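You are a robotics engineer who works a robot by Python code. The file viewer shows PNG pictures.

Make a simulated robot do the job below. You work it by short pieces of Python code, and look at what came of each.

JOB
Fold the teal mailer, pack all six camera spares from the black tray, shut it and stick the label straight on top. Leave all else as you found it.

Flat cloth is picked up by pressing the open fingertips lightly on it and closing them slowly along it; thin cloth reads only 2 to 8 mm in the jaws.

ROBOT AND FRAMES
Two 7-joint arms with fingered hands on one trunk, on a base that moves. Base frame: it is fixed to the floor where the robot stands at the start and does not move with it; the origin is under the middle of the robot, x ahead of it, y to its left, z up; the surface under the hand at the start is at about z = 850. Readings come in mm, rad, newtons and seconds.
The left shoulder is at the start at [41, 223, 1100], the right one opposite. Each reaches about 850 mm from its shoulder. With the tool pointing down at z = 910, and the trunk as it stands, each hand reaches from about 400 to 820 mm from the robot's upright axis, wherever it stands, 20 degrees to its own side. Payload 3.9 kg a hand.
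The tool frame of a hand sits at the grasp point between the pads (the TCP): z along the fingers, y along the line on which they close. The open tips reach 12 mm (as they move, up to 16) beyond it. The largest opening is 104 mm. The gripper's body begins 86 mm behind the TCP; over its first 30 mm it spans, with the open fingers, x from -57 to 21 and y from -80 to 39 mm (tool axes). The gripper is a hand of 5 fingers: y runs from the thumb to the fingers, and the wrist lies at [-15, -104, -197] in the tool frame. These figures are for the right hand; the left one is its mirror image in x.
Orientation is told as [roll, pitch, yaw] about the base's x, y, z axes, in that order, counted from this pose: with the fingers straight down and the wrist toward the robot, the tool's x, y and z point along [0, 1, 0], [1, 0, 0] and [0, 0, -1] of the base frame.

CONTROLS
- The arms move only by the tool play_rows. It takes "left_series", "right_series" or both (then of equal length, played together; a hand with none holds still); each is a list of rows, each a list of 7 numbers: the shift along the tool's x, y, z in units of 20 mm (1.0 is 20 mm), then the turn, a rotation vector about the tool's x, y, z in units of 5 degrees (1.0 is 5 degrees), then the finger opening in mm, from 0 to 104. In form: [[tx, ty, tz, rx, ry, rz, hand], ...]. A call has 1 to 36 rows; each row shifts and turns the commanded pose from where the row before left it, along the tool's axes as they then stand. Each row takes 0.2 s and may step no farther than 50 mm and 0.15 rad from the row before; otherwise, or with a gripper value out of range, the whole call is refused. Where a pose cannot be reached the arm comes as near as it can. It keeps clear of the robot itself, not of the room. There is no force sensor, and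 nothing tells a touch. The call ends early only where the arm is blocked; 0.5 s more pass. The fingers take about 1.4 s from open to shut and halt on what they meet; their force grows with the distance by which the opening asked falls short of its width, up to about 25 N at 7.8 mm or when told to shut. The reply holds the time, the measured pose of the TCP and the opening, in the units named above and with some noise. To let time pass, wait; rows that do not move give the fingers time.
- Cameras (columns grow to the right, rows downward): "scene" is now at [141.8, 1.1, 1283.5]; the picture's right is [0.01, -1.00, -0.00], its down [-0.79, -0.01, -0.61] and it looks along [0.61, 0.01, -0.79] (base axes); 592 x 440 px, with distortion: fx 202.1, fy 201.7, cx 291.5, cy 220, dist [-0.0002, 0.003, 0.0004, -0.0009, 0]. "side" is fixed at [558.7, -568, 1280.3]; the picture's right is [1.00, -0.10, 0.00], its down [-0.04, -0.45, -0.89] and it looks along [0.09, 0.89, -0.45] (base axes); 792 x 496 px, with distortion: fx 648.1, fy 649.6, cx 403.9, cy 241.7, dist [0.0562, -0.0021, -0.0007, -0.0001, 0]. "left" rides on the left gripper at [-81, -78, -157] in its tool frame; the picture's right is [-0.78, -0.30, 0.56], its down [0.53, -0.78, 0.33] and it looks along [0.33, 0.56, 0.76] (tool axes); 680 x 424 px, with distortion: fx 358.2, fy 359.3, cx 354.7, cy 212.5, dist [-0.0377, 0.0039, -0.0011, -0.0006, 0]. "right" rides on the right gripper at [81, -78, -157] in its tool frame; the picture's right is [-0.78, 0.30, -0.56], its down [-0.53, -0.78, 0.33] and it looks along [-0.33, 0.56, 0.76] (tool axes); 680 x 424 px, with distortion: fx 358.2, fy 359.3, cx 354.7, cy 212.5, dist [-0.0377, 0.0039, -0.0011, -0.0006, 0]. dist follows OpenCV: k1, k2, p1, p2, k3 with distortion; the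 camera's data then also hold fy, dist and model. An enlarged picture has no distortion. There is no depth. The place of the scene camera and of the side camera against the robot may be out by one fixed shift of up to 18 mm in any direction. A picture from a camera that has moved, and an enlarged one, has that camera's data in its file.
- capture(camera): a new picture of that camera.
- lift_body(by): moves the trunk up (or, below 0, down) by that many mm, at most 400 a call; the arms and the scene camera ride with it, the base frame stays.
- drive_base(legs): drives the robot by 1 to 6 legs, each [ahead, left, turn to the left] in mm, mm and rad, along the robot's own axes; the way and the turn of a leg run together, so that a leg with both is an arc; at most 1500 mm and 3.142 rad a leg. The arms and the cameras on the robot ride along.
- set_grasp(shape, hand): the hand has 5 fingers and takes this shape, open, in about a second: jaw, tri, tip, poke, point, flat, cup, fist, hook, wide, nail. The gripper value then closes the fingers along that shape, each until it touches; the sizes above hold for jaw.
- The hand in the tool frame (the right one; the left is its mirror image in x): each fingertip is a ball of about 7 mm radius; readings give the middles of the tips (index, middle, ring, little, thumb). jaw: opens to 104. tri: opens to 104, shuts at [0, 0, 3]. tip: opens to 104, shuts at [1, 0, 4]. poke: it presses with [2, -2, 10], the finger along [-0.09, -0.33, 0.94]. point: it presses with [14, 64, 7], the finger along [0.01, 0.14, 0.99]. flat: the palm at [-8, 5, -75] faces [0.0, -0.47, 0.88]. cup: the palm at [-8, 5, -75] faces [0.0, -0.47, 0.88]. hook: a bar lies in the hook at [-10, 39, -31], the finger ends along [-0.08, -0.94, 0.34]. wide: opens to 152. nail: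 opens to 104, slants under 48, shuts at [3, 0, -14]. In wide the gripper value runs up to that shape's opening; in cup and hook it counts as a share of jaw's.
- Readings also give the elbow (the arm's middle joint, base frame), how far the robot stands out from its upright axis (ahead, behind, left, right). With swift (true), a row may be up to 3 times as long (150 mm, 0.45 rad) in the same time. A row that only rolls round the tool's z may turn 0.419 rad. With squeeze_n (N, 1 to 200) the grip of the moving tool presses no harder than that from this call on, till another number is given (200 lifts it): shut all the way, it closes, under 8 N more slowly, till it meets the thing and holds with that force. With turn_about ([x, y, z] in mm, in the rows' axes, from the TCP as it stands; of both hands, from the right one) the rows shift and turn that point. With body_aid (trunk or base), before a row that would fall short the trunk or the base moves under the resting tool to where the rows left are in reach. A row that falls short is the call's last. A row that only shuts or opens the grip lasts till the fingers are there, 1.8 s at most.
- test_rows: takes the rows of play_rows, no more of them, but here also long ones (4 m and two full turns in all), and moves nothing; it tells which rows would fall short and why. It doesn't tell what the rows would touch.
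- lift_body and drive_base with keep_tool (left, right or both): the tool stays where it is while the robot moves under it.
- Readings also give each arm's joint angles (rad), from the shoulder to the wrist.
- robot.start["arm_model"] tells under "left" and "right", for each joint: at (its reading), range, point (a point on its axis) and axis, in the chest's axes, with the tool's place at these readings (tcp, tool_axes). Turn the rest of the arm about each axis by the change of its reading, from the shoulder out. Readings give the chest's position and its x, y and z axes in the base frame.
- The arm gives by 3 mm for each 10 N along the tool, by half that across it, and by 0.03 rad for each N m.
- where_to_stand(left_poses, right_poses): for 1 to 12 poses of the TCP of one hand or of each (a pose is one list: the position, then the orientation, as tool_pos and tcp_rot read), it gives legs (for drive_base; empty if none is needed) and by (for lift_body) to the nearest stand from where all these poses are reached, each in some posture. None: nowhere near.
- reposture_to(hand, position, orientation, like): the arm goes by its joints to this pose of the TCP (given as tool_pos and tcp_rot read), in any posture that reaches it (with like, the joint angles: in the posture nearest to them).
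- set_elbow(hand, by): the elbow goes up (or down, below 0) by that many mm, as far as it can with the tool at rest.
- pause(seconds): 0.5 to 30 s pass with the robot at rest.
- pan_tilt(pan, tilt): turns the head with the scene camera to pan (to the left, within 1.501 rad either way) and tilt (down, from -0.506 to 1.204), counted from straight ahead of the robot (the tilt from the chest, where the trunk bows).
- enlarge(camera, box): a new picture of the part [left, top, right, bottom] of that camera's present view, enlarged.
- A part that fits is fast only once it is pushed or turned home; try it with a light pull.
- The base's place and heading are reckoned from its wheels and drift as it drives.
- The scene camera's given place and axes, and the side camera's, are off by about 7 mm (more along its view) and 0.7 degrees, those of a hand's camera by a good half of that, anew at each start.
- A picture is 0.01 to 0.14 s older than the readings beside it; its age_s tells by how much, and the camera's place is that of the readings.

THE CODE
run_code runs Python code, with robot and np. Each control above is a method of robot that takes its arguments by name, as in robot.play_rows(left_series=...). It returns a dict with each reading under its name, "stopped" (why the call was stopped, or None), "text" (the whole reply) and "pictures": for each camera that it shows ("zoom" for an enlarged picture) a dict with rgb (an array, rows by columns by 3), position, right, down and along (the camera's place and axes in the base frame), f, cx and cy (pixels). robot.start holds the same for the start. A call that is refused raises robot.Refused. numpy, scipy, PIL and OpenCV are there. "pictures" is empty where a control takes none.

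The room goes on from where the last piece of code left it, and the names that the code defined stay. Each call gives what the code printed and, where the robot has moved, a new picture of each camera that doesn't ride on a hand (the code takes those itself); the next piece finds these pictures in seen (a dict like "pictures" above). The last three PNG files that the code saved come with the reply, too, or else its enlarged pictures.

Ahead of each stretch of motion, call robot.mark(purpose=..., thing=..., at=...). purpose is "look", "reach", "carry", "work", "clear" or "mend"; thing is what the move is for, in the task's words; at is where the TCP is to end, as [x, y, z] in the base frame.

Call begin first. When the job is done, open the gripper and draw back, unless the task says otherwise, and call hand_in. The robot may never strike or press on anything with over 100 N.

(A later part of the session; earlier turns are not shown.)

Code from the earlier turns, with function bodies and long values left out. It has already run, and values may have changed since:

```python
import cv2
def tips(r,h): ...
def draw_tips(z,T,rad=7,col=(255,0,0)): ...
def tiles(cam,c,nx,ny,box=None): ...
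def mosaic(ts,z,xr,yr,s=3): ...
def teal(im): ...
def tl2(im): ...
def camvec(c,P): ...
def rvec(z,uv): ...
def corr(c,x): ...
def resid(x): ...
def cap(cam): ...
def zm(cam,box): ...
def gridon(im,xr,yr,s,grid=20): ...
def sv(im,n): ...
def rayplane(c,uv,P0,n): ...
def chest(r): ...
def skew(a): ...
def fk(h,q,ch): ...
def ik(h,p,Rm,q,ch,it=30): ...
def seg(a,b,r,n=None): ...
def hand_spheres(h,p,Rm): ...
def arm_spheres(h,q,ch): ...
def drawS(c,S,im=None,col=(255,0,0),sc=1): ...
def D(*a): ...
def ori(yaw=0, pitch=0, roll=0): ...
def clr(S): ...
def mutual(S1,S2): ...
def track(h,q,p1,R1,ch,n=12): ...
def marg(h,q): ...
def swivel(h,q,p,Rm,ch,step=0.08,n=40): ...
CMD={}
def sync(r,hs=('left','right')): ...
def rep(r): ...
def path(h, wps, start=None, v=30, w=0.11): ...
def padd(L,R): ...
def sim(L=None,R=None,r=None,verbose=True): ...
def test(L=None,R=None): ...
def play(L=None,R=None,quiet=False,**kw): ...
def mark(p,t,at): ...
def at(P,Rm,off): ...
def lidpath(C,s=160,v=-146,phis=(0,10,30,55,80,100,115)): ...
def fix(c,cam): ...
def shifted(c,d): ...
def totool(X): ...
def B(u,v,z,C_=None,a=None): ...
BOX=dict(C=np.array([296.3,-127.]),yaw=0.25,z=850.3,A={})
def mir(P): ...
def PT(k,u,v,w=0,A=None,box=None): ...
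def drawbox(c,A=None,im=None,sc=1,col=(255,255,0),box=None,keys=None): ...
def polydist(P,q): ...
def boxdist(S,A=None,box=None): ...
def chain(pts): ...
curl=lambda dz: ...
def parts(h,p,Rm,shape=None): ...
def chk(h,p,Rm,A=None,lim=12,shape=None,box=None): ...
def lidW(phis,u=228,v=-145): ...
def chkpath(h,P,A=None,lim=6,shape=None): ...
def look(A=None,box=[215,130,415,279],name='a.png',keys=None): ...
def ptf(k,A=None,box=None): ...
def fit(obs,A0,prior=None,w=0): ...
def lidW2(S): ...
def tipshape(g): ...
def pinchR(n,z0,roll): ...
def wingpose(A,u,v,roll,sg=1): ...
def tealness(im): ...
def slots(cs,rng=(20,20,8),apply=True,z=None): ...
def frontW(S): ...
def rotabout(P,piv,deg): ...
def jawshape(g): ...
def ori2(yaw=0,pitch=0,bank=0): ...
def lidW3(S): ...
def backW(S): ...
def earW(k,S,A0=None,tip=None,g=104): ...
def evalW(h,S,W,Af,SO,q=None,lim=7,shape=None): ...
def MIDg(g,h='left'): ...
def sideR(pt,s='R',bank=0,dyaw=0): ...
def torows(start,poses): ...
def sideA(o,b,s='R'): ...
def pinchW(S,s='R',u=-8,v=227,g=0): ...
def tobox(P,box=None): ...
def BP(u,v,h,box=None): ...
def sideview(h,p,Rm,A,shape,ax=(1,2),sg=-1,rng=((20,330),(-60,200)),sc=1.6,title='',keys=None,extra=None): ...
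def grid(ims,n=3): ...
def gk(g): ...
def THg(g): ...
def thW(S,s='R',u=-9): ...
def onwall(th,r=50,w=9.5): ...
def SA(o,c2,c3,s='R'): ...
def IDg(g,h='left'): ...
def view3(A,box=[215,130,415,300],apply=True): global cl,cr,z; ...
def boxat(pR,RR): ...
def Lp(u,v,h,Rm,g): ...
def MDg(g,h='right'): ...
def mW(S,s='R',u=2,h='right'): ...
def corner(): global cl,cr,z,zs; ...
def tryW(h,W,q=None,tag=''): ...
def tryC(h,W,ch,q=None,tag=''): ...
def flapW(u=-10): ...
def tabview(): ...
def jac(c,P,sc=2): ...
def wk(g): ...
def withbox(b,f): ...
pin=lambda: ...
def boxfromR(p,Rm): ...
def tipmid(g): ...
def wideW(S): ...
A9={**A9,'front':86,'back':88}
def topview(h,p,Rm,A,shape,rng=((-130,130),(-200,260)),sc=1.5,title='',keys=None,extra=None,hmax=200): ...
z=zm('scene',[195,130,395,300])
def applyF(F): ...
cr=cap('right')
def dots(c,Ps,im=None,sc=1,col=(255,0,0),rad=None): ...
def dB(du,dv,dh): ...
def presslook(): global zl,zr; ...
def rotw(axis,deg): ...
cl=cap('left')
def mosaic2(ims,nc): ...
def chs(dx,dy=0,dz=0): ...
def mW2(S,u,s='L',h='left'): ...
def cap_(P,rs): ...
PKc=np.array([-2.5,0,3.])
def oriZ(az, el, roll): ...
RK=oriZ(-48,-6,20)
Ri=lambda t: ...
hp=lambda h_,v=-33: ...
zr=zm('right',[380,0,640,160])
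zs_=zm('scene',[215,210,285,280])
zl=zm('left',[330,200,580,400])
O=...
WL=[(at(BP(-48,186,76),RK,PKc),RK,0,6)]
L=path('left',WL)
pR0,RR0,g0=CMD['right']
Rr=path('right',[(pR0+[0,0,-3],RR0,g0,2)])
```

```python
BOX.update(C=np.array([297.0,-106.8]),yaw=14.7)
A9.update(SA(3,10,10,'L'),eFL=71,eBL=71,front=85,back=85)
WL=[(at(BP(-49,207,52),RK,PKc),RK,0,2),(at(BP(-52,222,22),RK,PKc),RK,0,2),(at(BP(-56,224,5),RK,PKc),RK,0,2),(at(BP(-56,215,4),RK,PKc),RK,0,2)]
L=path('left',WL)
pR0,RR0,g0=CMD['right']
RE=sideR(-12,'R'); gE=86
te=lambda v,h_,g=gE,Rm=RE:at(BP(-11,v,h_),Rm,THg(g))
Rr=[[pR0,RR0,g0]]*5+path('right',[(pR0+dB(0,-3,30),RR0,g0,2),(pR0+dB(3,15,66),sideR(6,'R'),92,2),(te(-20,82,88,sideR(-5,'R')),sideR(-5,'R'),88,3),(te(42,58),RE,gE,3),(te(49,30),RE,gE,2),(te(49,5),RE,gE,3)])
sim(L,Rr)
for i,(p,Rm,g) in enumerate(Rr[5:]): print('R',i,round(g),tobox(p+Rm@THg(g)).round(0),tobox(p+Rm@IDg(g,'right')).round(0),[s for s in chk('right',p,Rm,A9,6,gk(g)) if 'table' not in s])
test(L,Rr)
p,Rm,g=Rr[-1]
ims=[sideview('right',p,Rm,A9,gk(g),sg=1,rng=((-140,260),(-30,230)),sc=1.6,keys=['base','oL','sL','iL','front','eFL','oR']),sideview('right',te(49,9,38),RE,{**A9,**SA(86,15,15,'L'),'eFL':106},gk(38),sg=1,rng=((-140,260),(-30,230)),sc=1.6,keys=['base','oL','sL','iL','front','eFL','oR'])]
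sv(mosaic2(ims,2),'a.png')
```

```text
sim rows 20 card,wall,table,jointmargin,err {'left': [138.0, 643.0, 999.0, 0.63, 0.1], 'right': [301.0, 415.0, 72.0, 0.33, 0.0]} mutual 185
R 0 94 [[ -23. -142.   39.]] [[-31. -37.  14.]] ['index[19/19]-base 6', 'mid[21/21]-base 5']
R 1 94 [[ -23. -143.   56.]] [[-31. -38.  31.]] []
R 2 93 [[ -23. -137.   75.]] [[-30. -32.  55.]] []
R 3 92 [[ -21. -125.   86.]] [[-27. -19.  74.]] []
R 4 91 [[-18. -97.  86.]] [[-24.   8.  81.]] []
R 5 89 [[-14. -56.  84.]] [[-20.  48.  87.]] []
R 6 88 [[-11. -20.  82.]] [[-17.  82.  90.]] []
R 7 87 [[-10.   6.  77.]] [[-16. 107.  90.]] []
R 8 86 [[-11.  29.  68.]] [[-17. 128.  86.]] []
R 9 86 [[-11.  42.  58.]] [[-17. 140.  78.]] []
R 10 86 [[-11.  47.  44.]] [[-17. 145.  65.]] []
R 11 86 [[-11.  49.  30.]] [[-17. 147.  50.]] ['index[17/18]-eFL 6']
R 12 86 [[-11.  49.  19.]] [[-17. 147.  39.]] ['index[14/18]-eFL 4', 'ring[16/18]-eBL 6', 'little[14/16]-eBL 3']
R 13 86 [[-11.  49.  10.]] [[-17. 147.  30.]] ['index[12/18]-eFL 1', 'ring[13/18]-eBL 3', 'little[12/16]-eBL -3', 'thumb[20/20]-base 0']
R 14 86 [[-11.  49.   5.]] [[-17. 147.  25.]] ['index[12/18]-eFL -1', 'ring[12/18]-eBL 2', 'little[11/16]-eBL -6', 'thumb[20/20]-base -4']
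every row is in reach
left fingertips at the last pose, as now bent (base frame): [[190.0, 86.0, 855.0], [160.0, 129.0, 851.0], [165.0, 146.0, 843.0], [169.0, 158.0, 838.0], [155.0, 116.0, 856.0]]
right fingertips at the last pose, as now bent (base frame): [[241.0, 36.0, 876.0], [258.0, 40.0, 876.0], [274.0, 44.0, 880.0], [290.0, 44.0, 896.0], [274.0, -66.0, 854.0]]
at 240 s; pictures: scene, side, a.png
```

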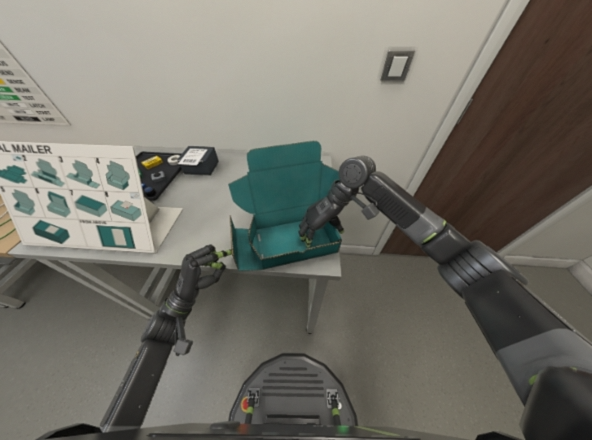

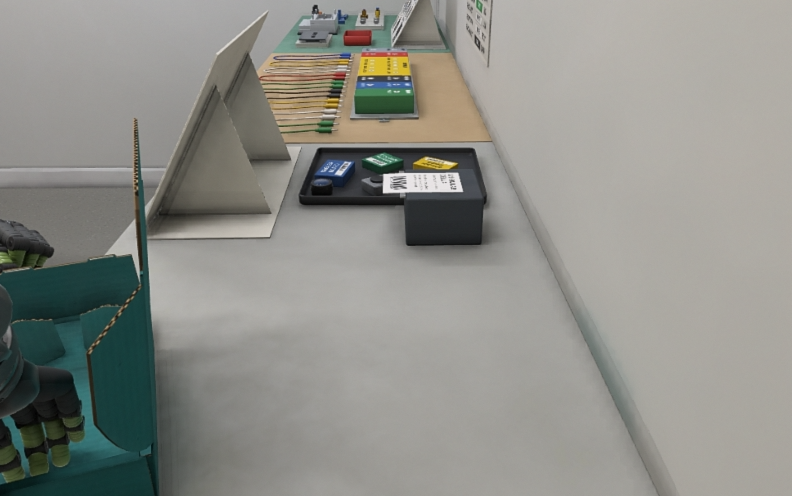

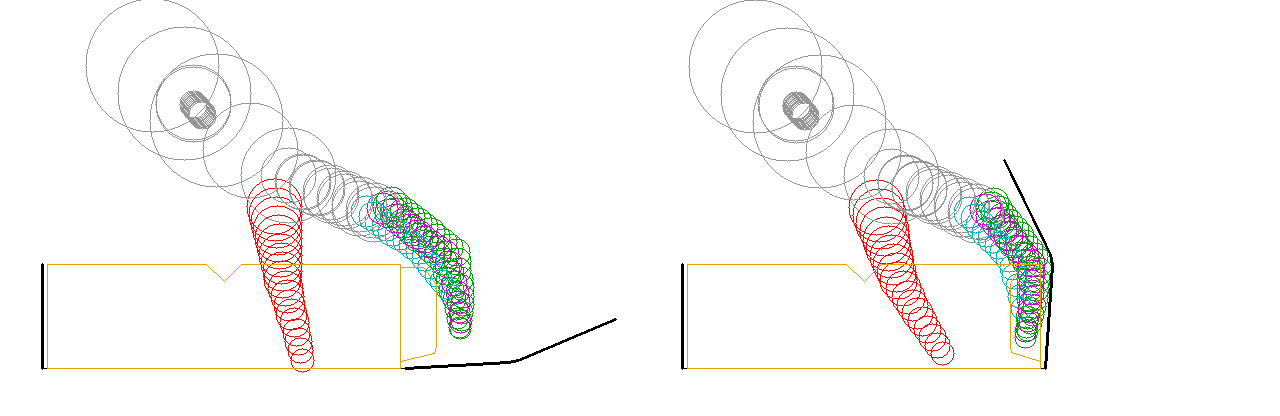

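```python
RE=sideR(-14,'R'); gE=88
te=lambda v,h_,g=gE,Rm=RE:at(BP(-11,v,h_),Rm,THg(g))
Rr=[[pR0,RR0,g0]]*5+path('right',[(pR0+dB(0,-3,32),RR0,g0,2),(pR0+dB(3,13,68),sideR(6,'R'),92,2),(te(-20,84,88,sideR(-5,'R')),sideR(-5,'R'),88,3),(te(47,58),RE,gE,3),(te(55,30),RE,gE,2),(te(55,5),RE,gE,3)])
sim(L,Rr)
for i,(p,Rm,g) in enumerate(Rr[5:]): 
    c=[s for s in chk('right',p,Rm,A9,6,gk(g)) if 'table' not in s]
    if c: print('R',i,round(g),c)
mark('mend','left ears of the mailer',Rr[-1][0])
r=play(L=L,R=Rr)
view3(A9,[195,130,395,300],apply=False)
```

```text
sim rows 20 card,wall,table,jointmargin,err {'left': [138.0, 643.0, 999.0, 0.63, 0.1], 'right': [298.0, 415.0, 72.0, 0.32, 0.0]} mutual 183
R 0 94 ['mid[21/21]-base 6']
R 13 88 ['little[11/16]-eBL 3', 'thumb[20/20]-base 0']
R 14 88 ['index[12/18]-eFL 5', 'little[11/16]-eBL 0', 'thumb[20/20]-base -4']
t 245.1 stopped None
  left [187.5  89.6 852.8] err [-0.5 -1.2 -1.5] [-0.  -0.3  0.1] g 0.0 q [-0.35, 0.23, 0.1, 1.66, -0.44, 1.02, 1.19] clr (147, 658, 999)
  right [258.   -7.1 874.9] err [-1.8  1.4  4.2] [-0.9 -0.5  0.1] g 84.7 q [0.9, 0.15, -0.87, 1.39, 1.44, -1.35, -0.96] clr (297, 447, 88)
base pose [ 297.3 -106.2   14.3] score 15.5
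R tips [[-19.0, 157.0, 32.0], [-1.0, 158.0, 32.0], [16.0, 157.0, 36.0], [30.0, 150.0, 50.0], [-12.0, 56.0, 11.0]]
L tips [[-56.0, 214.0, 4.0], [-72.0, 262.0, 0.0], [-63.0, 277.0, -8.0], [-57.0, 289.0, -13.0], [-81.0, 251.0, 5.0]]
at 245 s; pictures: scene, side, a.png, b.png, c.png
```

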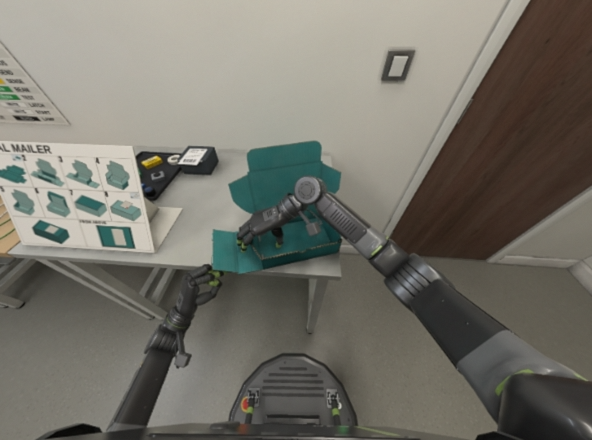

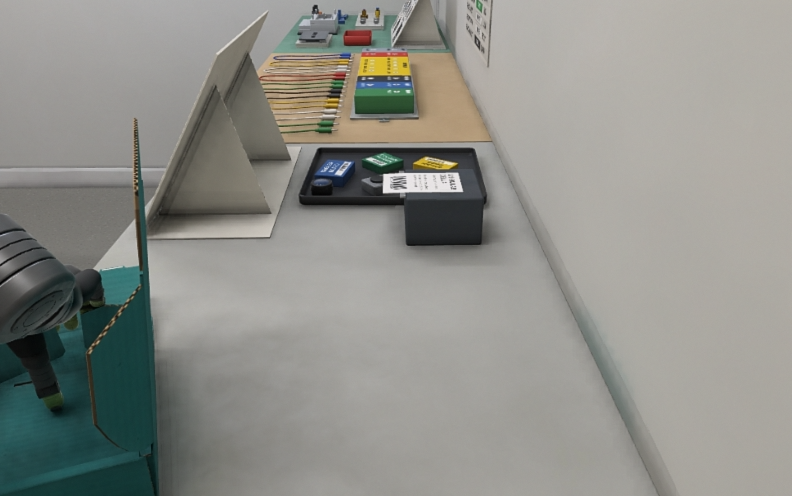

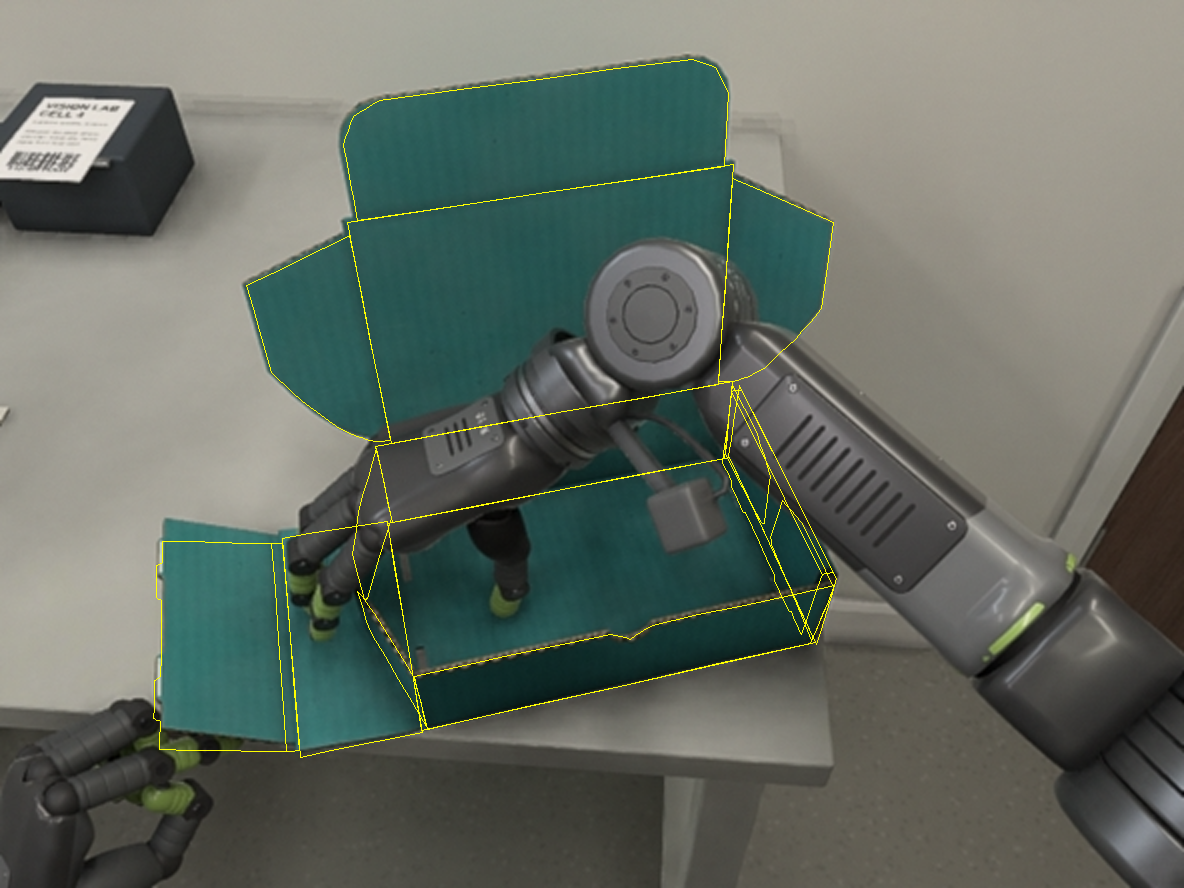

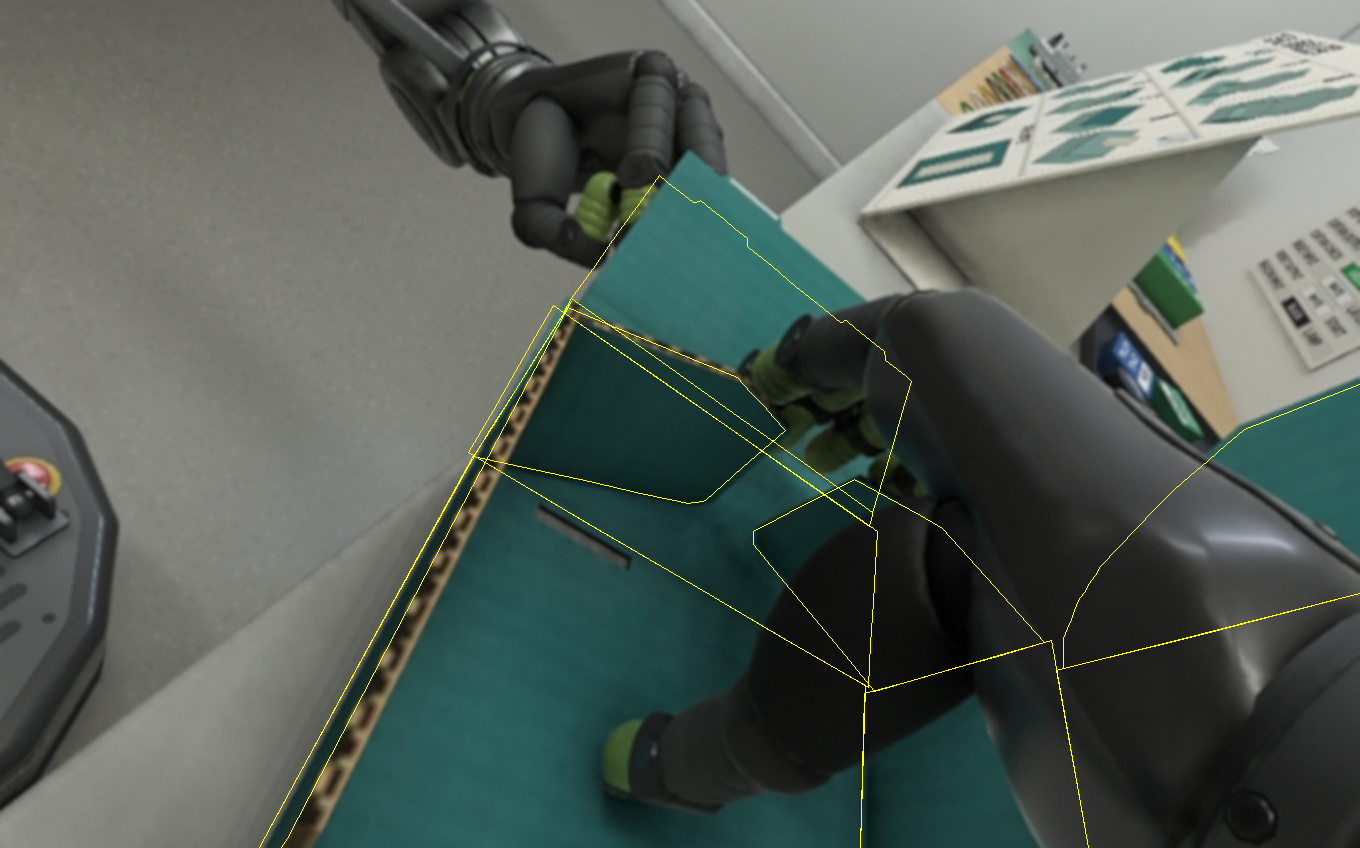

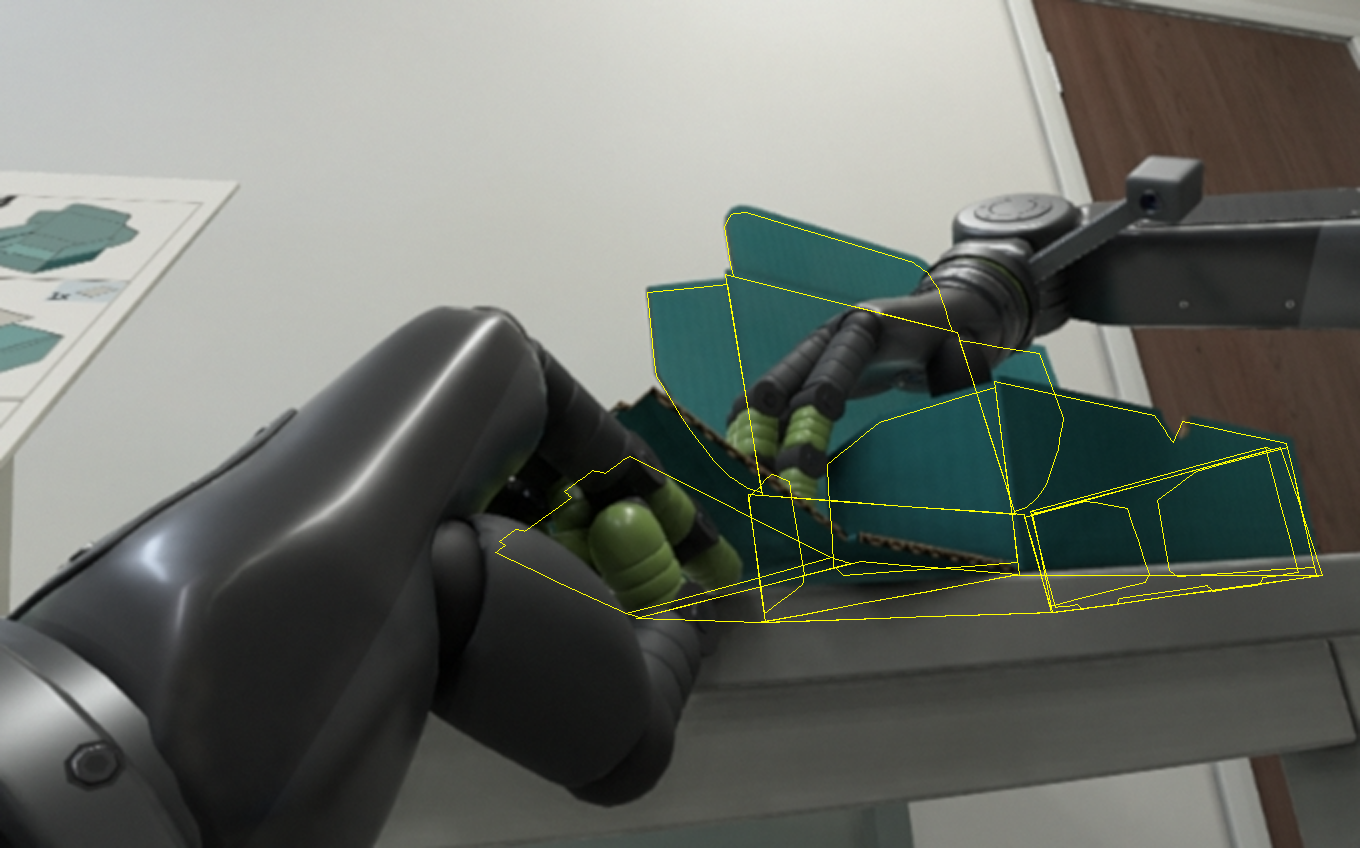

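```python
A9.update(SA(8,15,15,'L'))
Rr=path('right',[(te(55,5,68),RE,68,6),(te(55,5,46),RE,46,9),(te(55,5,46),RE,46,3)])
mark('mend','left ears of the mailer',Rr[-1][0])
r=play(R=Rr)
A9.update(eFL=98,eBL=98)
view3(A9,[195,130,395,300],apply=False)
```

```text
t 249.1 stopped None
  left [186.5  90.  853.1] err [-1.5 -0.8 -1.2] [ 0.1 -0.4  0.3] g 0.0 q [-0.35, 0.23, 0.1, 1.66, -0.44, 1.02, 1.19] clr (147, 658, 999)
  right [261.5 -25.  873.2] err [-3.5  3.1  7.3] [-0.5 -0.2  0.1] g 48.4 q [0.88, 0.18, -0.85, 1.39, 1.47, -1.36, -1.0] clr (315, 442, 85)
base pose [ 317.1 -128.5   19.9] score 9.3
R tips [[-19.0, 117.0, 25.0], [-2.0, 118.0, 26.0], [15.0, 118.0, 29.0], [29.0, 117.0, 41.0], [-14.0, 56.0, 12.0]]
L tips [[-57.0, 215.0, 4.0], [-73.0, 262.0, 1.0], [-64.0, 278.0, -8.0], [-58.0, 289.0, -12.0], [-82.0, 252.0, 6.0]]
at 249 s; pictures: scene, side, a.png, b.png, c.png
```

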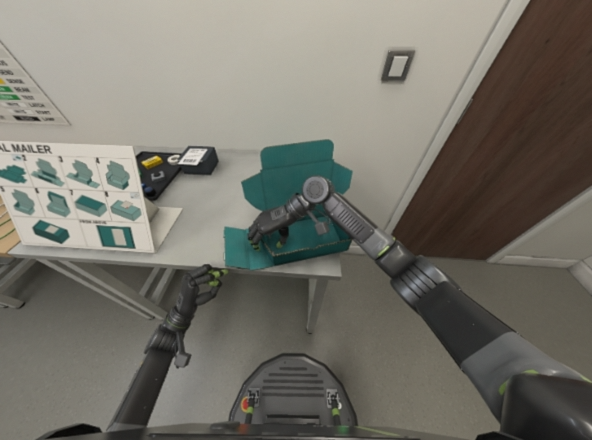

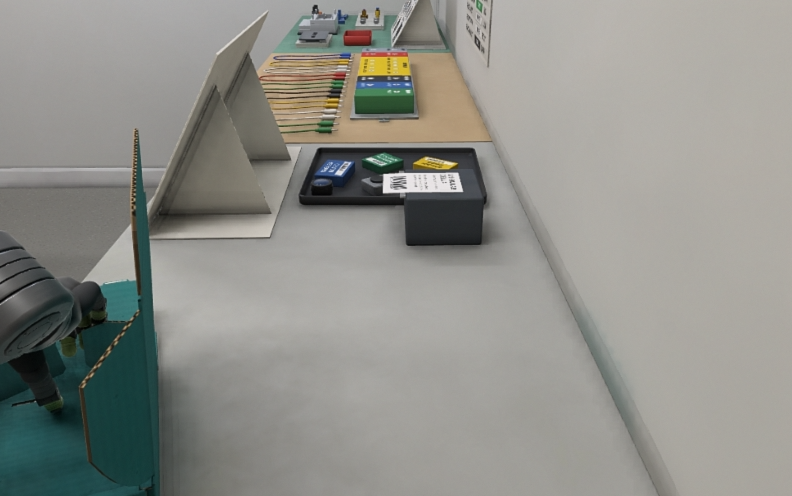

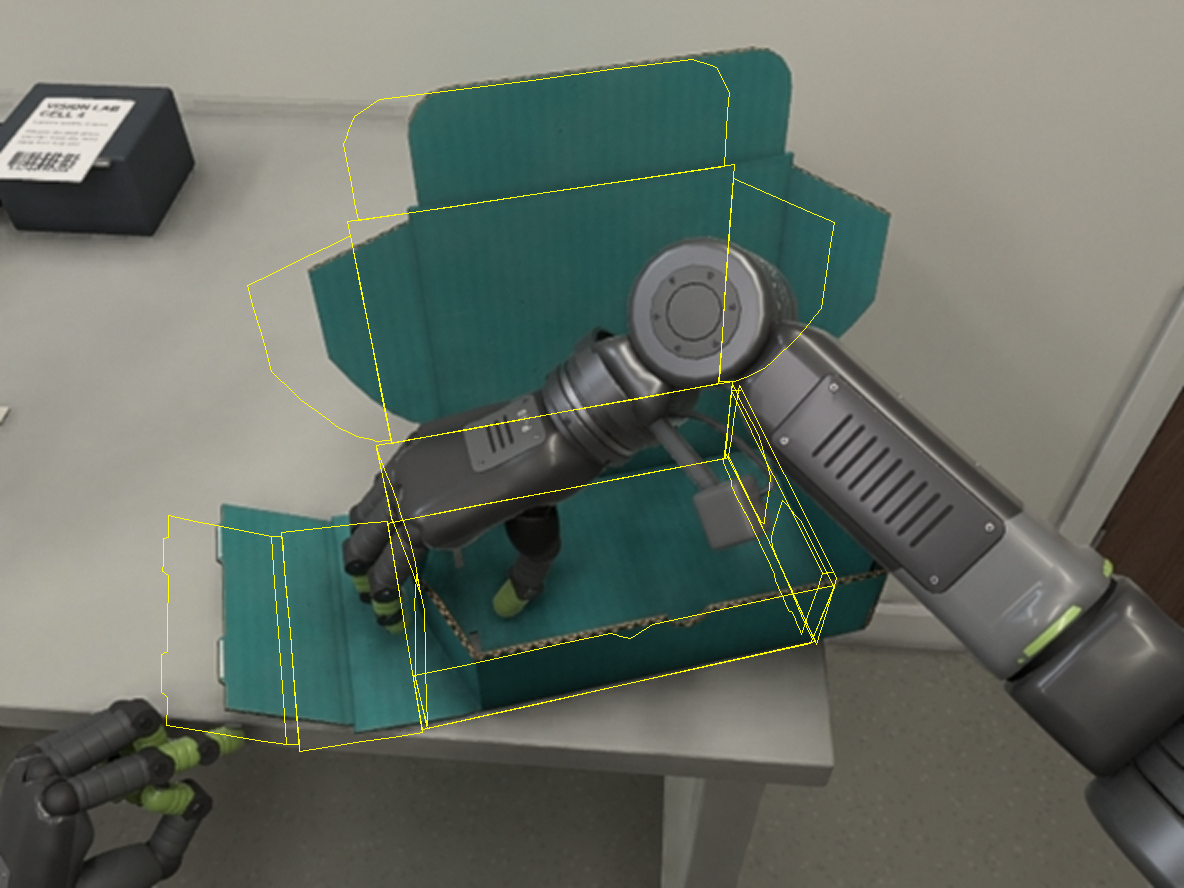

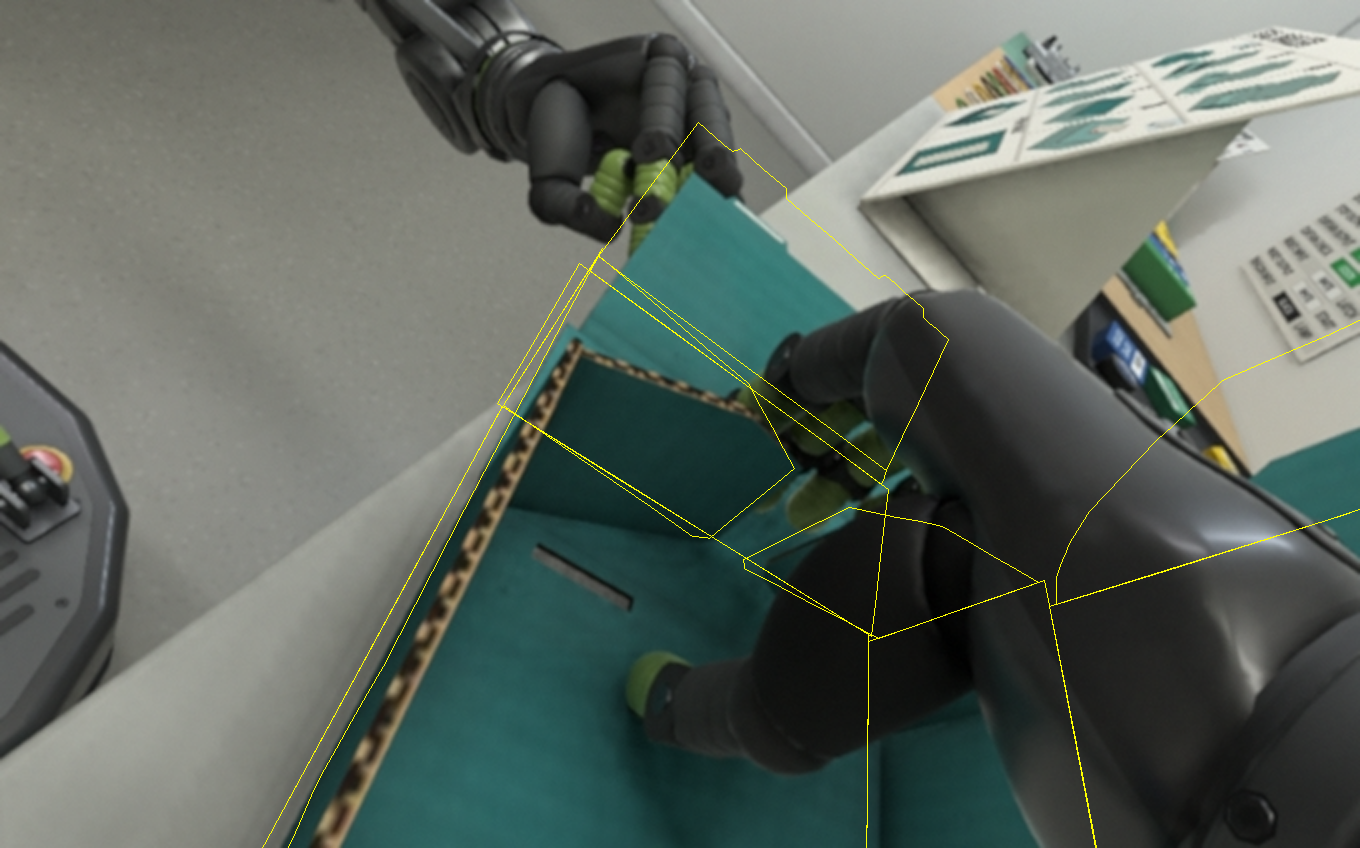

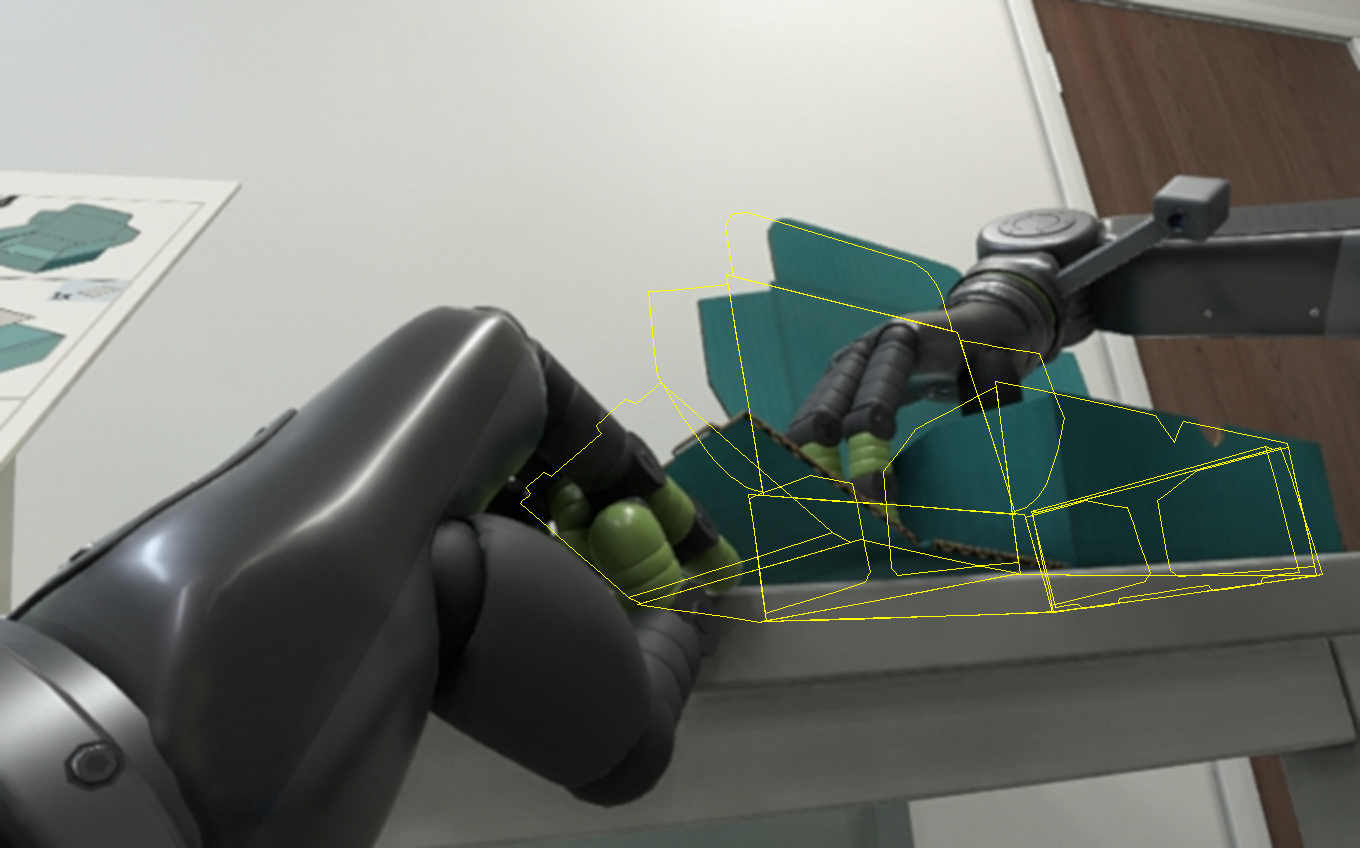

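```python
BOX.update(C=np.array([311.0,-135.0]),yaw=15.0)
O=[(z,2,[('iL',68,247,223,505),('iL',-68,247,225,709),('oL',75,177.7,332,517),('oL',-75,177.7,356,732),('base',-73.5,112,481,711),('front',-138.5,110.3,477,656),('base',-73.5,-113.3,866,628),('lid',282.5,-101.3,792,154),('lid',282.5,101.3,409,208),('wL',256,156.5,308,270),('eFL',-120.5,179,417,577)]),
   (cr,2,[('iL',-68,247,696,173),('oL',-75,177.7,571,323),('front',-138.5,110.3,580,345),('eFL',-133,155,752,410),('eFL',-77.5,175,712,541)]),
   (cl,2,[('iL',-68,247,749,413),('oL',-75,177.7,935,543),('front',-138.5,110.3,1055,392),('eFL',-120.5,179,892,468)])]
F=fit(O,{'dx':0,'dy':0,'dz':0,'dyaw':0,'tx':0,'ty':0,'back':85,'lid':-2,'front':85,'eFL':75,'oL':8,'sL':15,'iL':15})
A9.update(applyF(F)); print(BOX); A9['eBL']=A9['eFL']
print(tobox(tips(r,'right')).round(0)); print(r['right_fingertips'])
zr=zm('right',[280,150,500,390])
im=drawbox(zr,A9,sc=2,keys=['eFL','eBL','base']); dots(zr,tips(r,'right'),im,2,rad=7); sv(im,'a.png')
zs_=zm('scene',[235,205,305,275]); im=drawbox(zs_,A9,sc=2,keys=['eFL','eBL','base']); dots(zs_,tips(r,'right'),im,2,rad=7); sv(im,'b.png')
zd=zm('side',[0,260,160,440]); im=drawbox(zd,A9,sc=2,keys=['eFL','eBL','base']); dots(zd,tips(r,'right'),im,2,rad=7); sv(im,'c.png')
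```

```text
{'dx': -3.9, 'dy': -2.0, 'dz': 1.4, 'dyaw': -0.7, 'tx': -0.1, 'ty': 0.1, 'back': 82.3, 'lid': 2.6, 'front': 84.1, 'eFL': 71.9, 'oL': 7.4, 'sL': 9.4, 'iL': 17.4} rms 1.55 max 4.8
{'C': array([ 307.1, -137. ]), 'yaw': 14.3, 'z': 850.8, 'A': {'wR': 30.7, 'back': 64, 'lid': 0.1, 'front': 74, 'eBR': 67, 'eFR': 67}}
[[-22. 149.  25.]
 [ -5. 150.  26.]
 [ 12. 150.  29.]
 [ 26. 149.  41.]
 [-17.  87.  12.]]
[[5.5, 28.8, 4.6], [-11.7, 30.2, 3.7], [-28.3, 30.6, 0.3], [-43.0, 32.9, -11.6], [0.5, -34.0, 2.6]]
at 249 s; pictures: a.png, b.png, c.png
```

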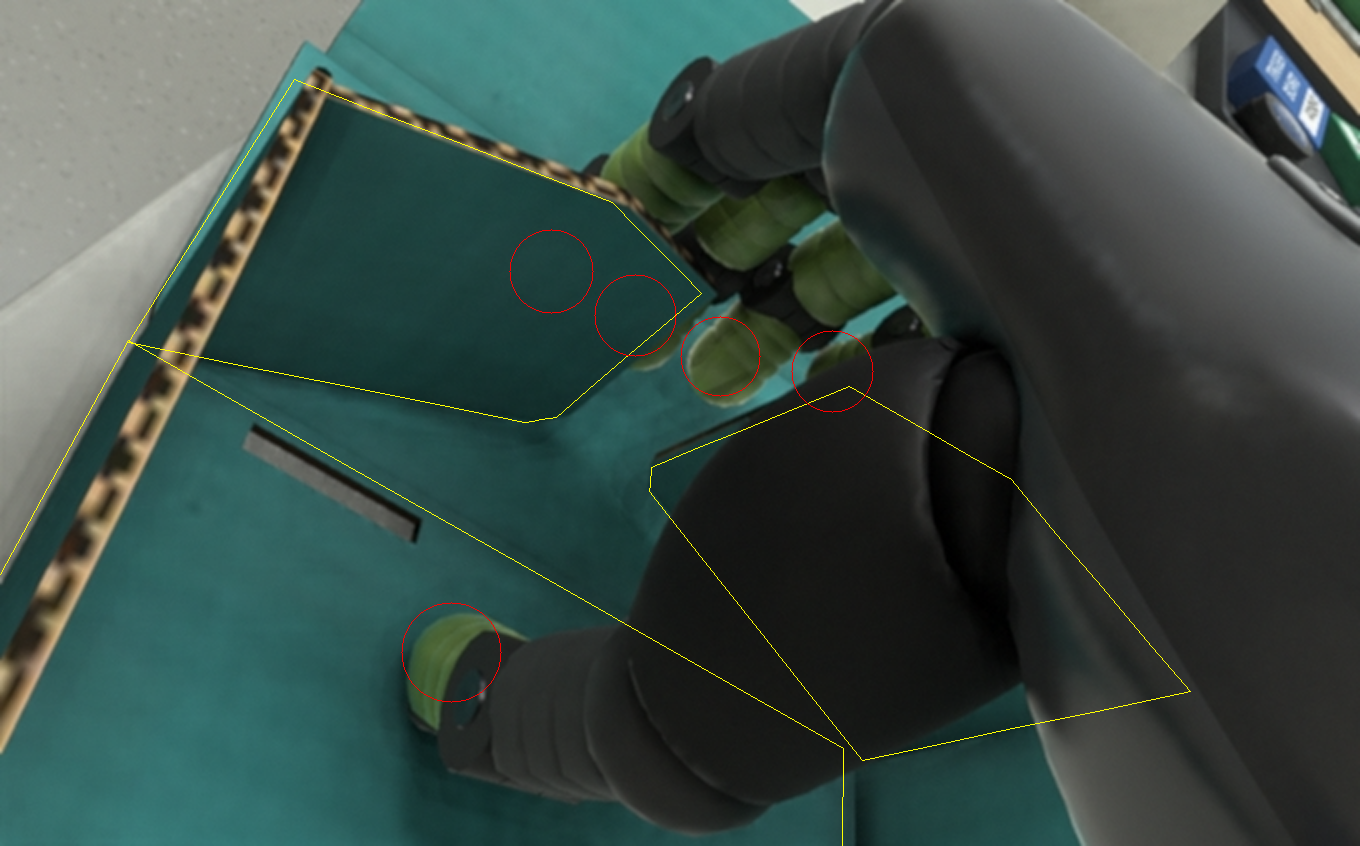

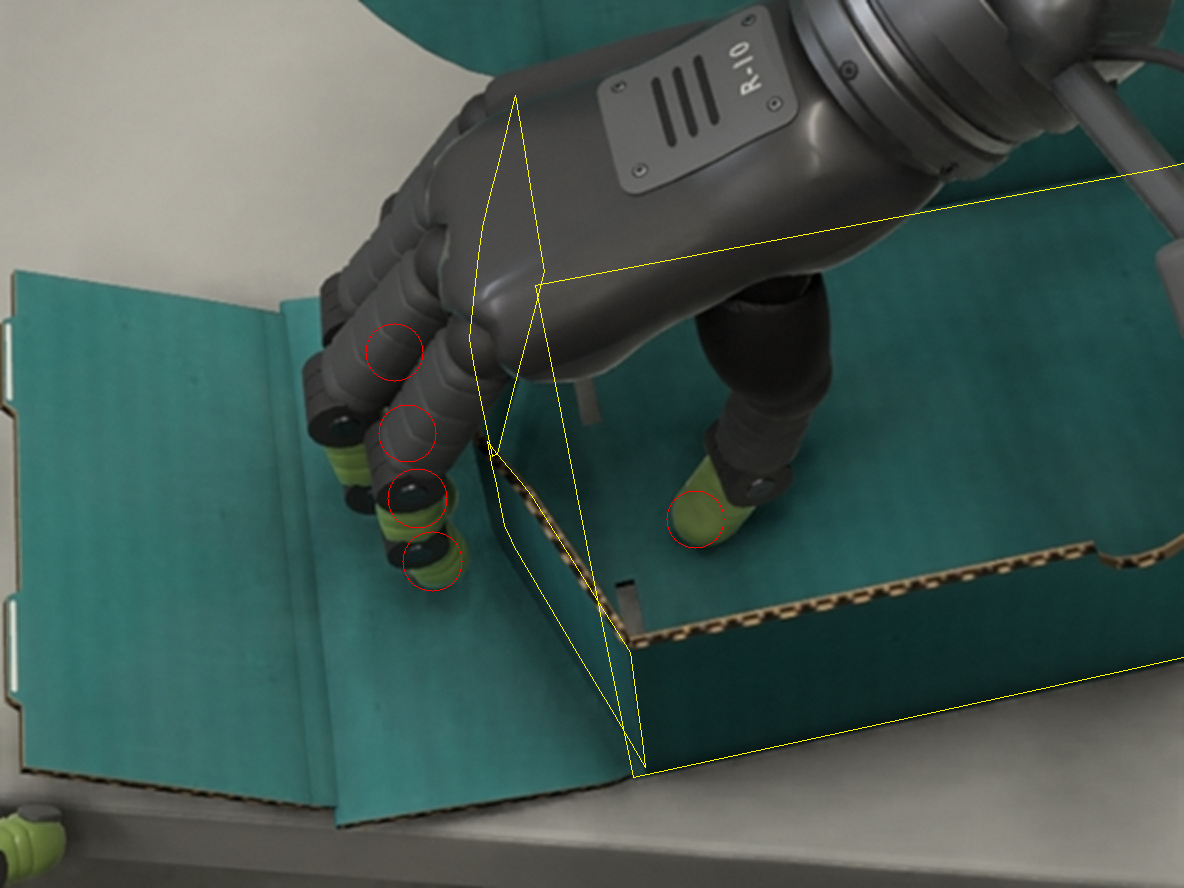

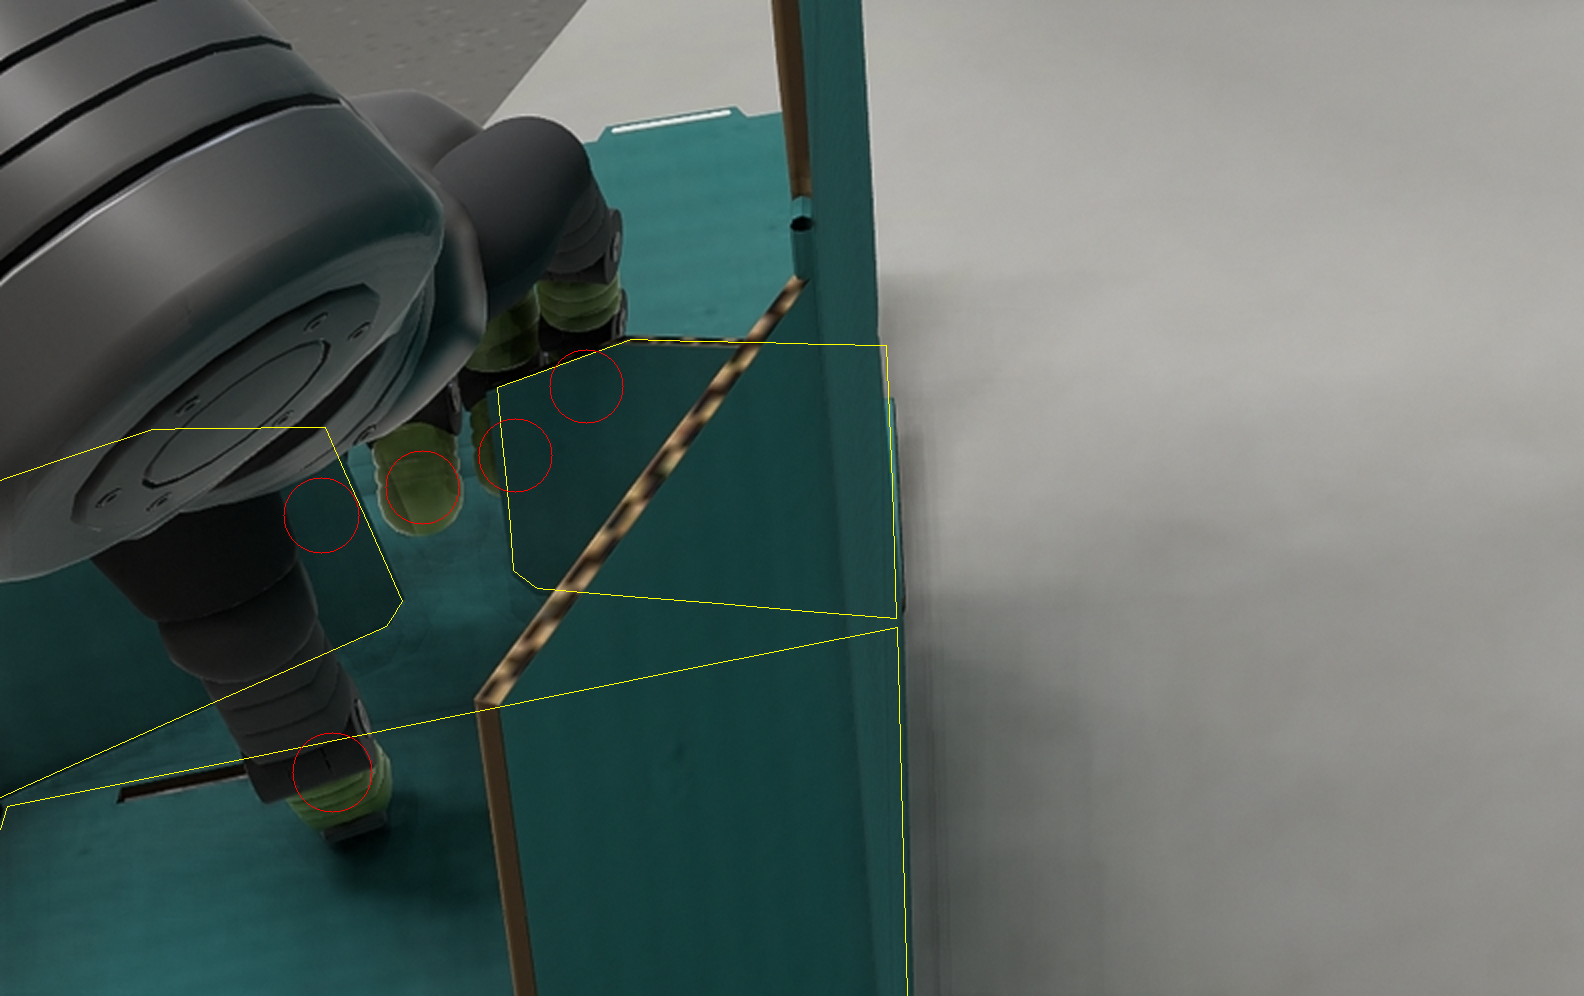

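```python
RE=sideR(-14,'R')
te=lambda v,h_,g,u=-11:at(BP(u,v,h_),RE,THg(g))
pR0,RR0,g0=CMD['right']
Rr=path('right',[(pR0+[0,0,13],RR0,g0,2),(te(50,20,92),RE,96,4),(te(38,16,104),RE,104,2),(te(38,4,104),RE,104,3)])
for i,(p,Rm,g) in enumerate(Rr): 
    print('R',i,round(g),tobox(p+Rm@THg(g)).round(0),tobox(p+Rm@IDg(g,'right')).round(0),[s for s in chk('right',p,Rm,A9,6,gk(g)) if 'table' not in s])
print(tobox(tips(r,'left')).round(0))
```

```text
R 0 46 [[-14.  87.  12.]] [[-20. 146.  26.]] ['index[12/18]-eFL 6', 'little[10/14]-eBL -1', 'thumb[20/20]-base 2']
R 1 46 [[-14.  87.  18.]] [[-20. 146.  32.]] ['little[11/14]-eBL 2']
R 2 53 [[-13.  82.  20.]] [[-20. 147.  36.]] ['little[11/14]-eBL 4']
R 3 68 [[-12.  70.  21.]] [[-19. 151.  40.]] []
R 4 85 [[-12.  57.  20.]] [[-18. 154.  44.]] []
R 5 96 [[-11.  48.  20.]] [[-17. 155.  46.]] []
R 6 101 [[-11.  42.  18.]] [[-17. 154.  45.]] []
R 7 104 [[-11.  38.  16.]] [[-17. 153.  44.]] []
R 8 104 [[-11.  38.  12.]] [[-17. 153.  40.]] ['little[12/16]-eBL 4', 'thumb[20/20]-base 3']
R 9 104 [[-11.  38.   7.]] [[-17. 153.  35.]] ['index[14/20]-eFL 4', 'little[12/16]-eBL 0', 'thumb[20/20]-base -2']
R 10 104 [[-11.  38.   4.]] [[-17. 153.  32.]] ['index[14/20]-eFL 3', 'ring[14/20]-eBL 5', 'little[11/16]-eBL -2', 'thumb[20/20]-base -5']
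[[-61. 246.   4.]
 [-78. 294.   1.]
 [-68. 309.  -8.]
 [-62. 321. -12.]
 [-86. 283.   6.]]
at 249 s; pictures: none, as the robot has not moved
```

```python
te=lambda v,h_,g,u=-10:at(BP(u,v,h_),RE,THg(g))
Rr=path('right',[(pR0+[0,0,12]+dB(0,1,0),RR0,g0,2),(te(52,20,92),RE,92,4),(te(39,16,104),RE,104,2),(te(39,4,104),RE,104,3)])
for i,x in enumerate(Rr): x[2]=min(104,Rr[min(i+1,len(Rr)-1)][2]+ (0 if i<1 else 3))
pE=Rr[-1][0].copy()
gs=np.arange(100,59,-4.0)
Rr+= [[pE+[0,0,-(104-g)/2*np.sin(np.radians(14))],RE,float(g)] for g in gs]
Rr+=[Rr[-1]]*2
mark('mend','left ears of the mailer',Rr[-1][0])
r=play(R=Rr)
A9.update(eFL=80,eBL=80,back=85,lid=-2)
view3(A9,[195,130,395,300],apply=False)
```

```text
t 257.4 stopped None
  left [187.6  90.1 851.9] err [-0.4 -0.7 -2.4] [ 0.  -0.3  0.3] g 0.0 q [-0.35, 0.23, 0.1, 1.66, -0.44, 1.02, 1.19] clr (147, 659, 999)
  right [273.3 -46.2 873.6] err [-0.3  0.   7.4] [-0.8 -0.5 -0.1] g 60.5 q [0.89, 0.21, -0.82, 1.38, 1.48, -1.39, -1.02] clr (335, 433, 86)
base pose [ 311.5 -148.6   13. ] score 14.0
R tips [[-17.0, 134.0, 28.0], [1.0, 133.0, 27.0], [18.0, 134.0, 32.0], [33.0, 132.0, 46.0], [-10.0, 60.0, 12.0]]
L tips [[-60.0, 246.0, 3.0], [-76.0, 293.0, -1.0], [-67.0, 309.0, -9.0], [-61.0, 320.0, -14.0], [-85.0, 283.0, 4.0]]
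at 257 s; pictures: scene, side, a.png, b.png, c.png
```

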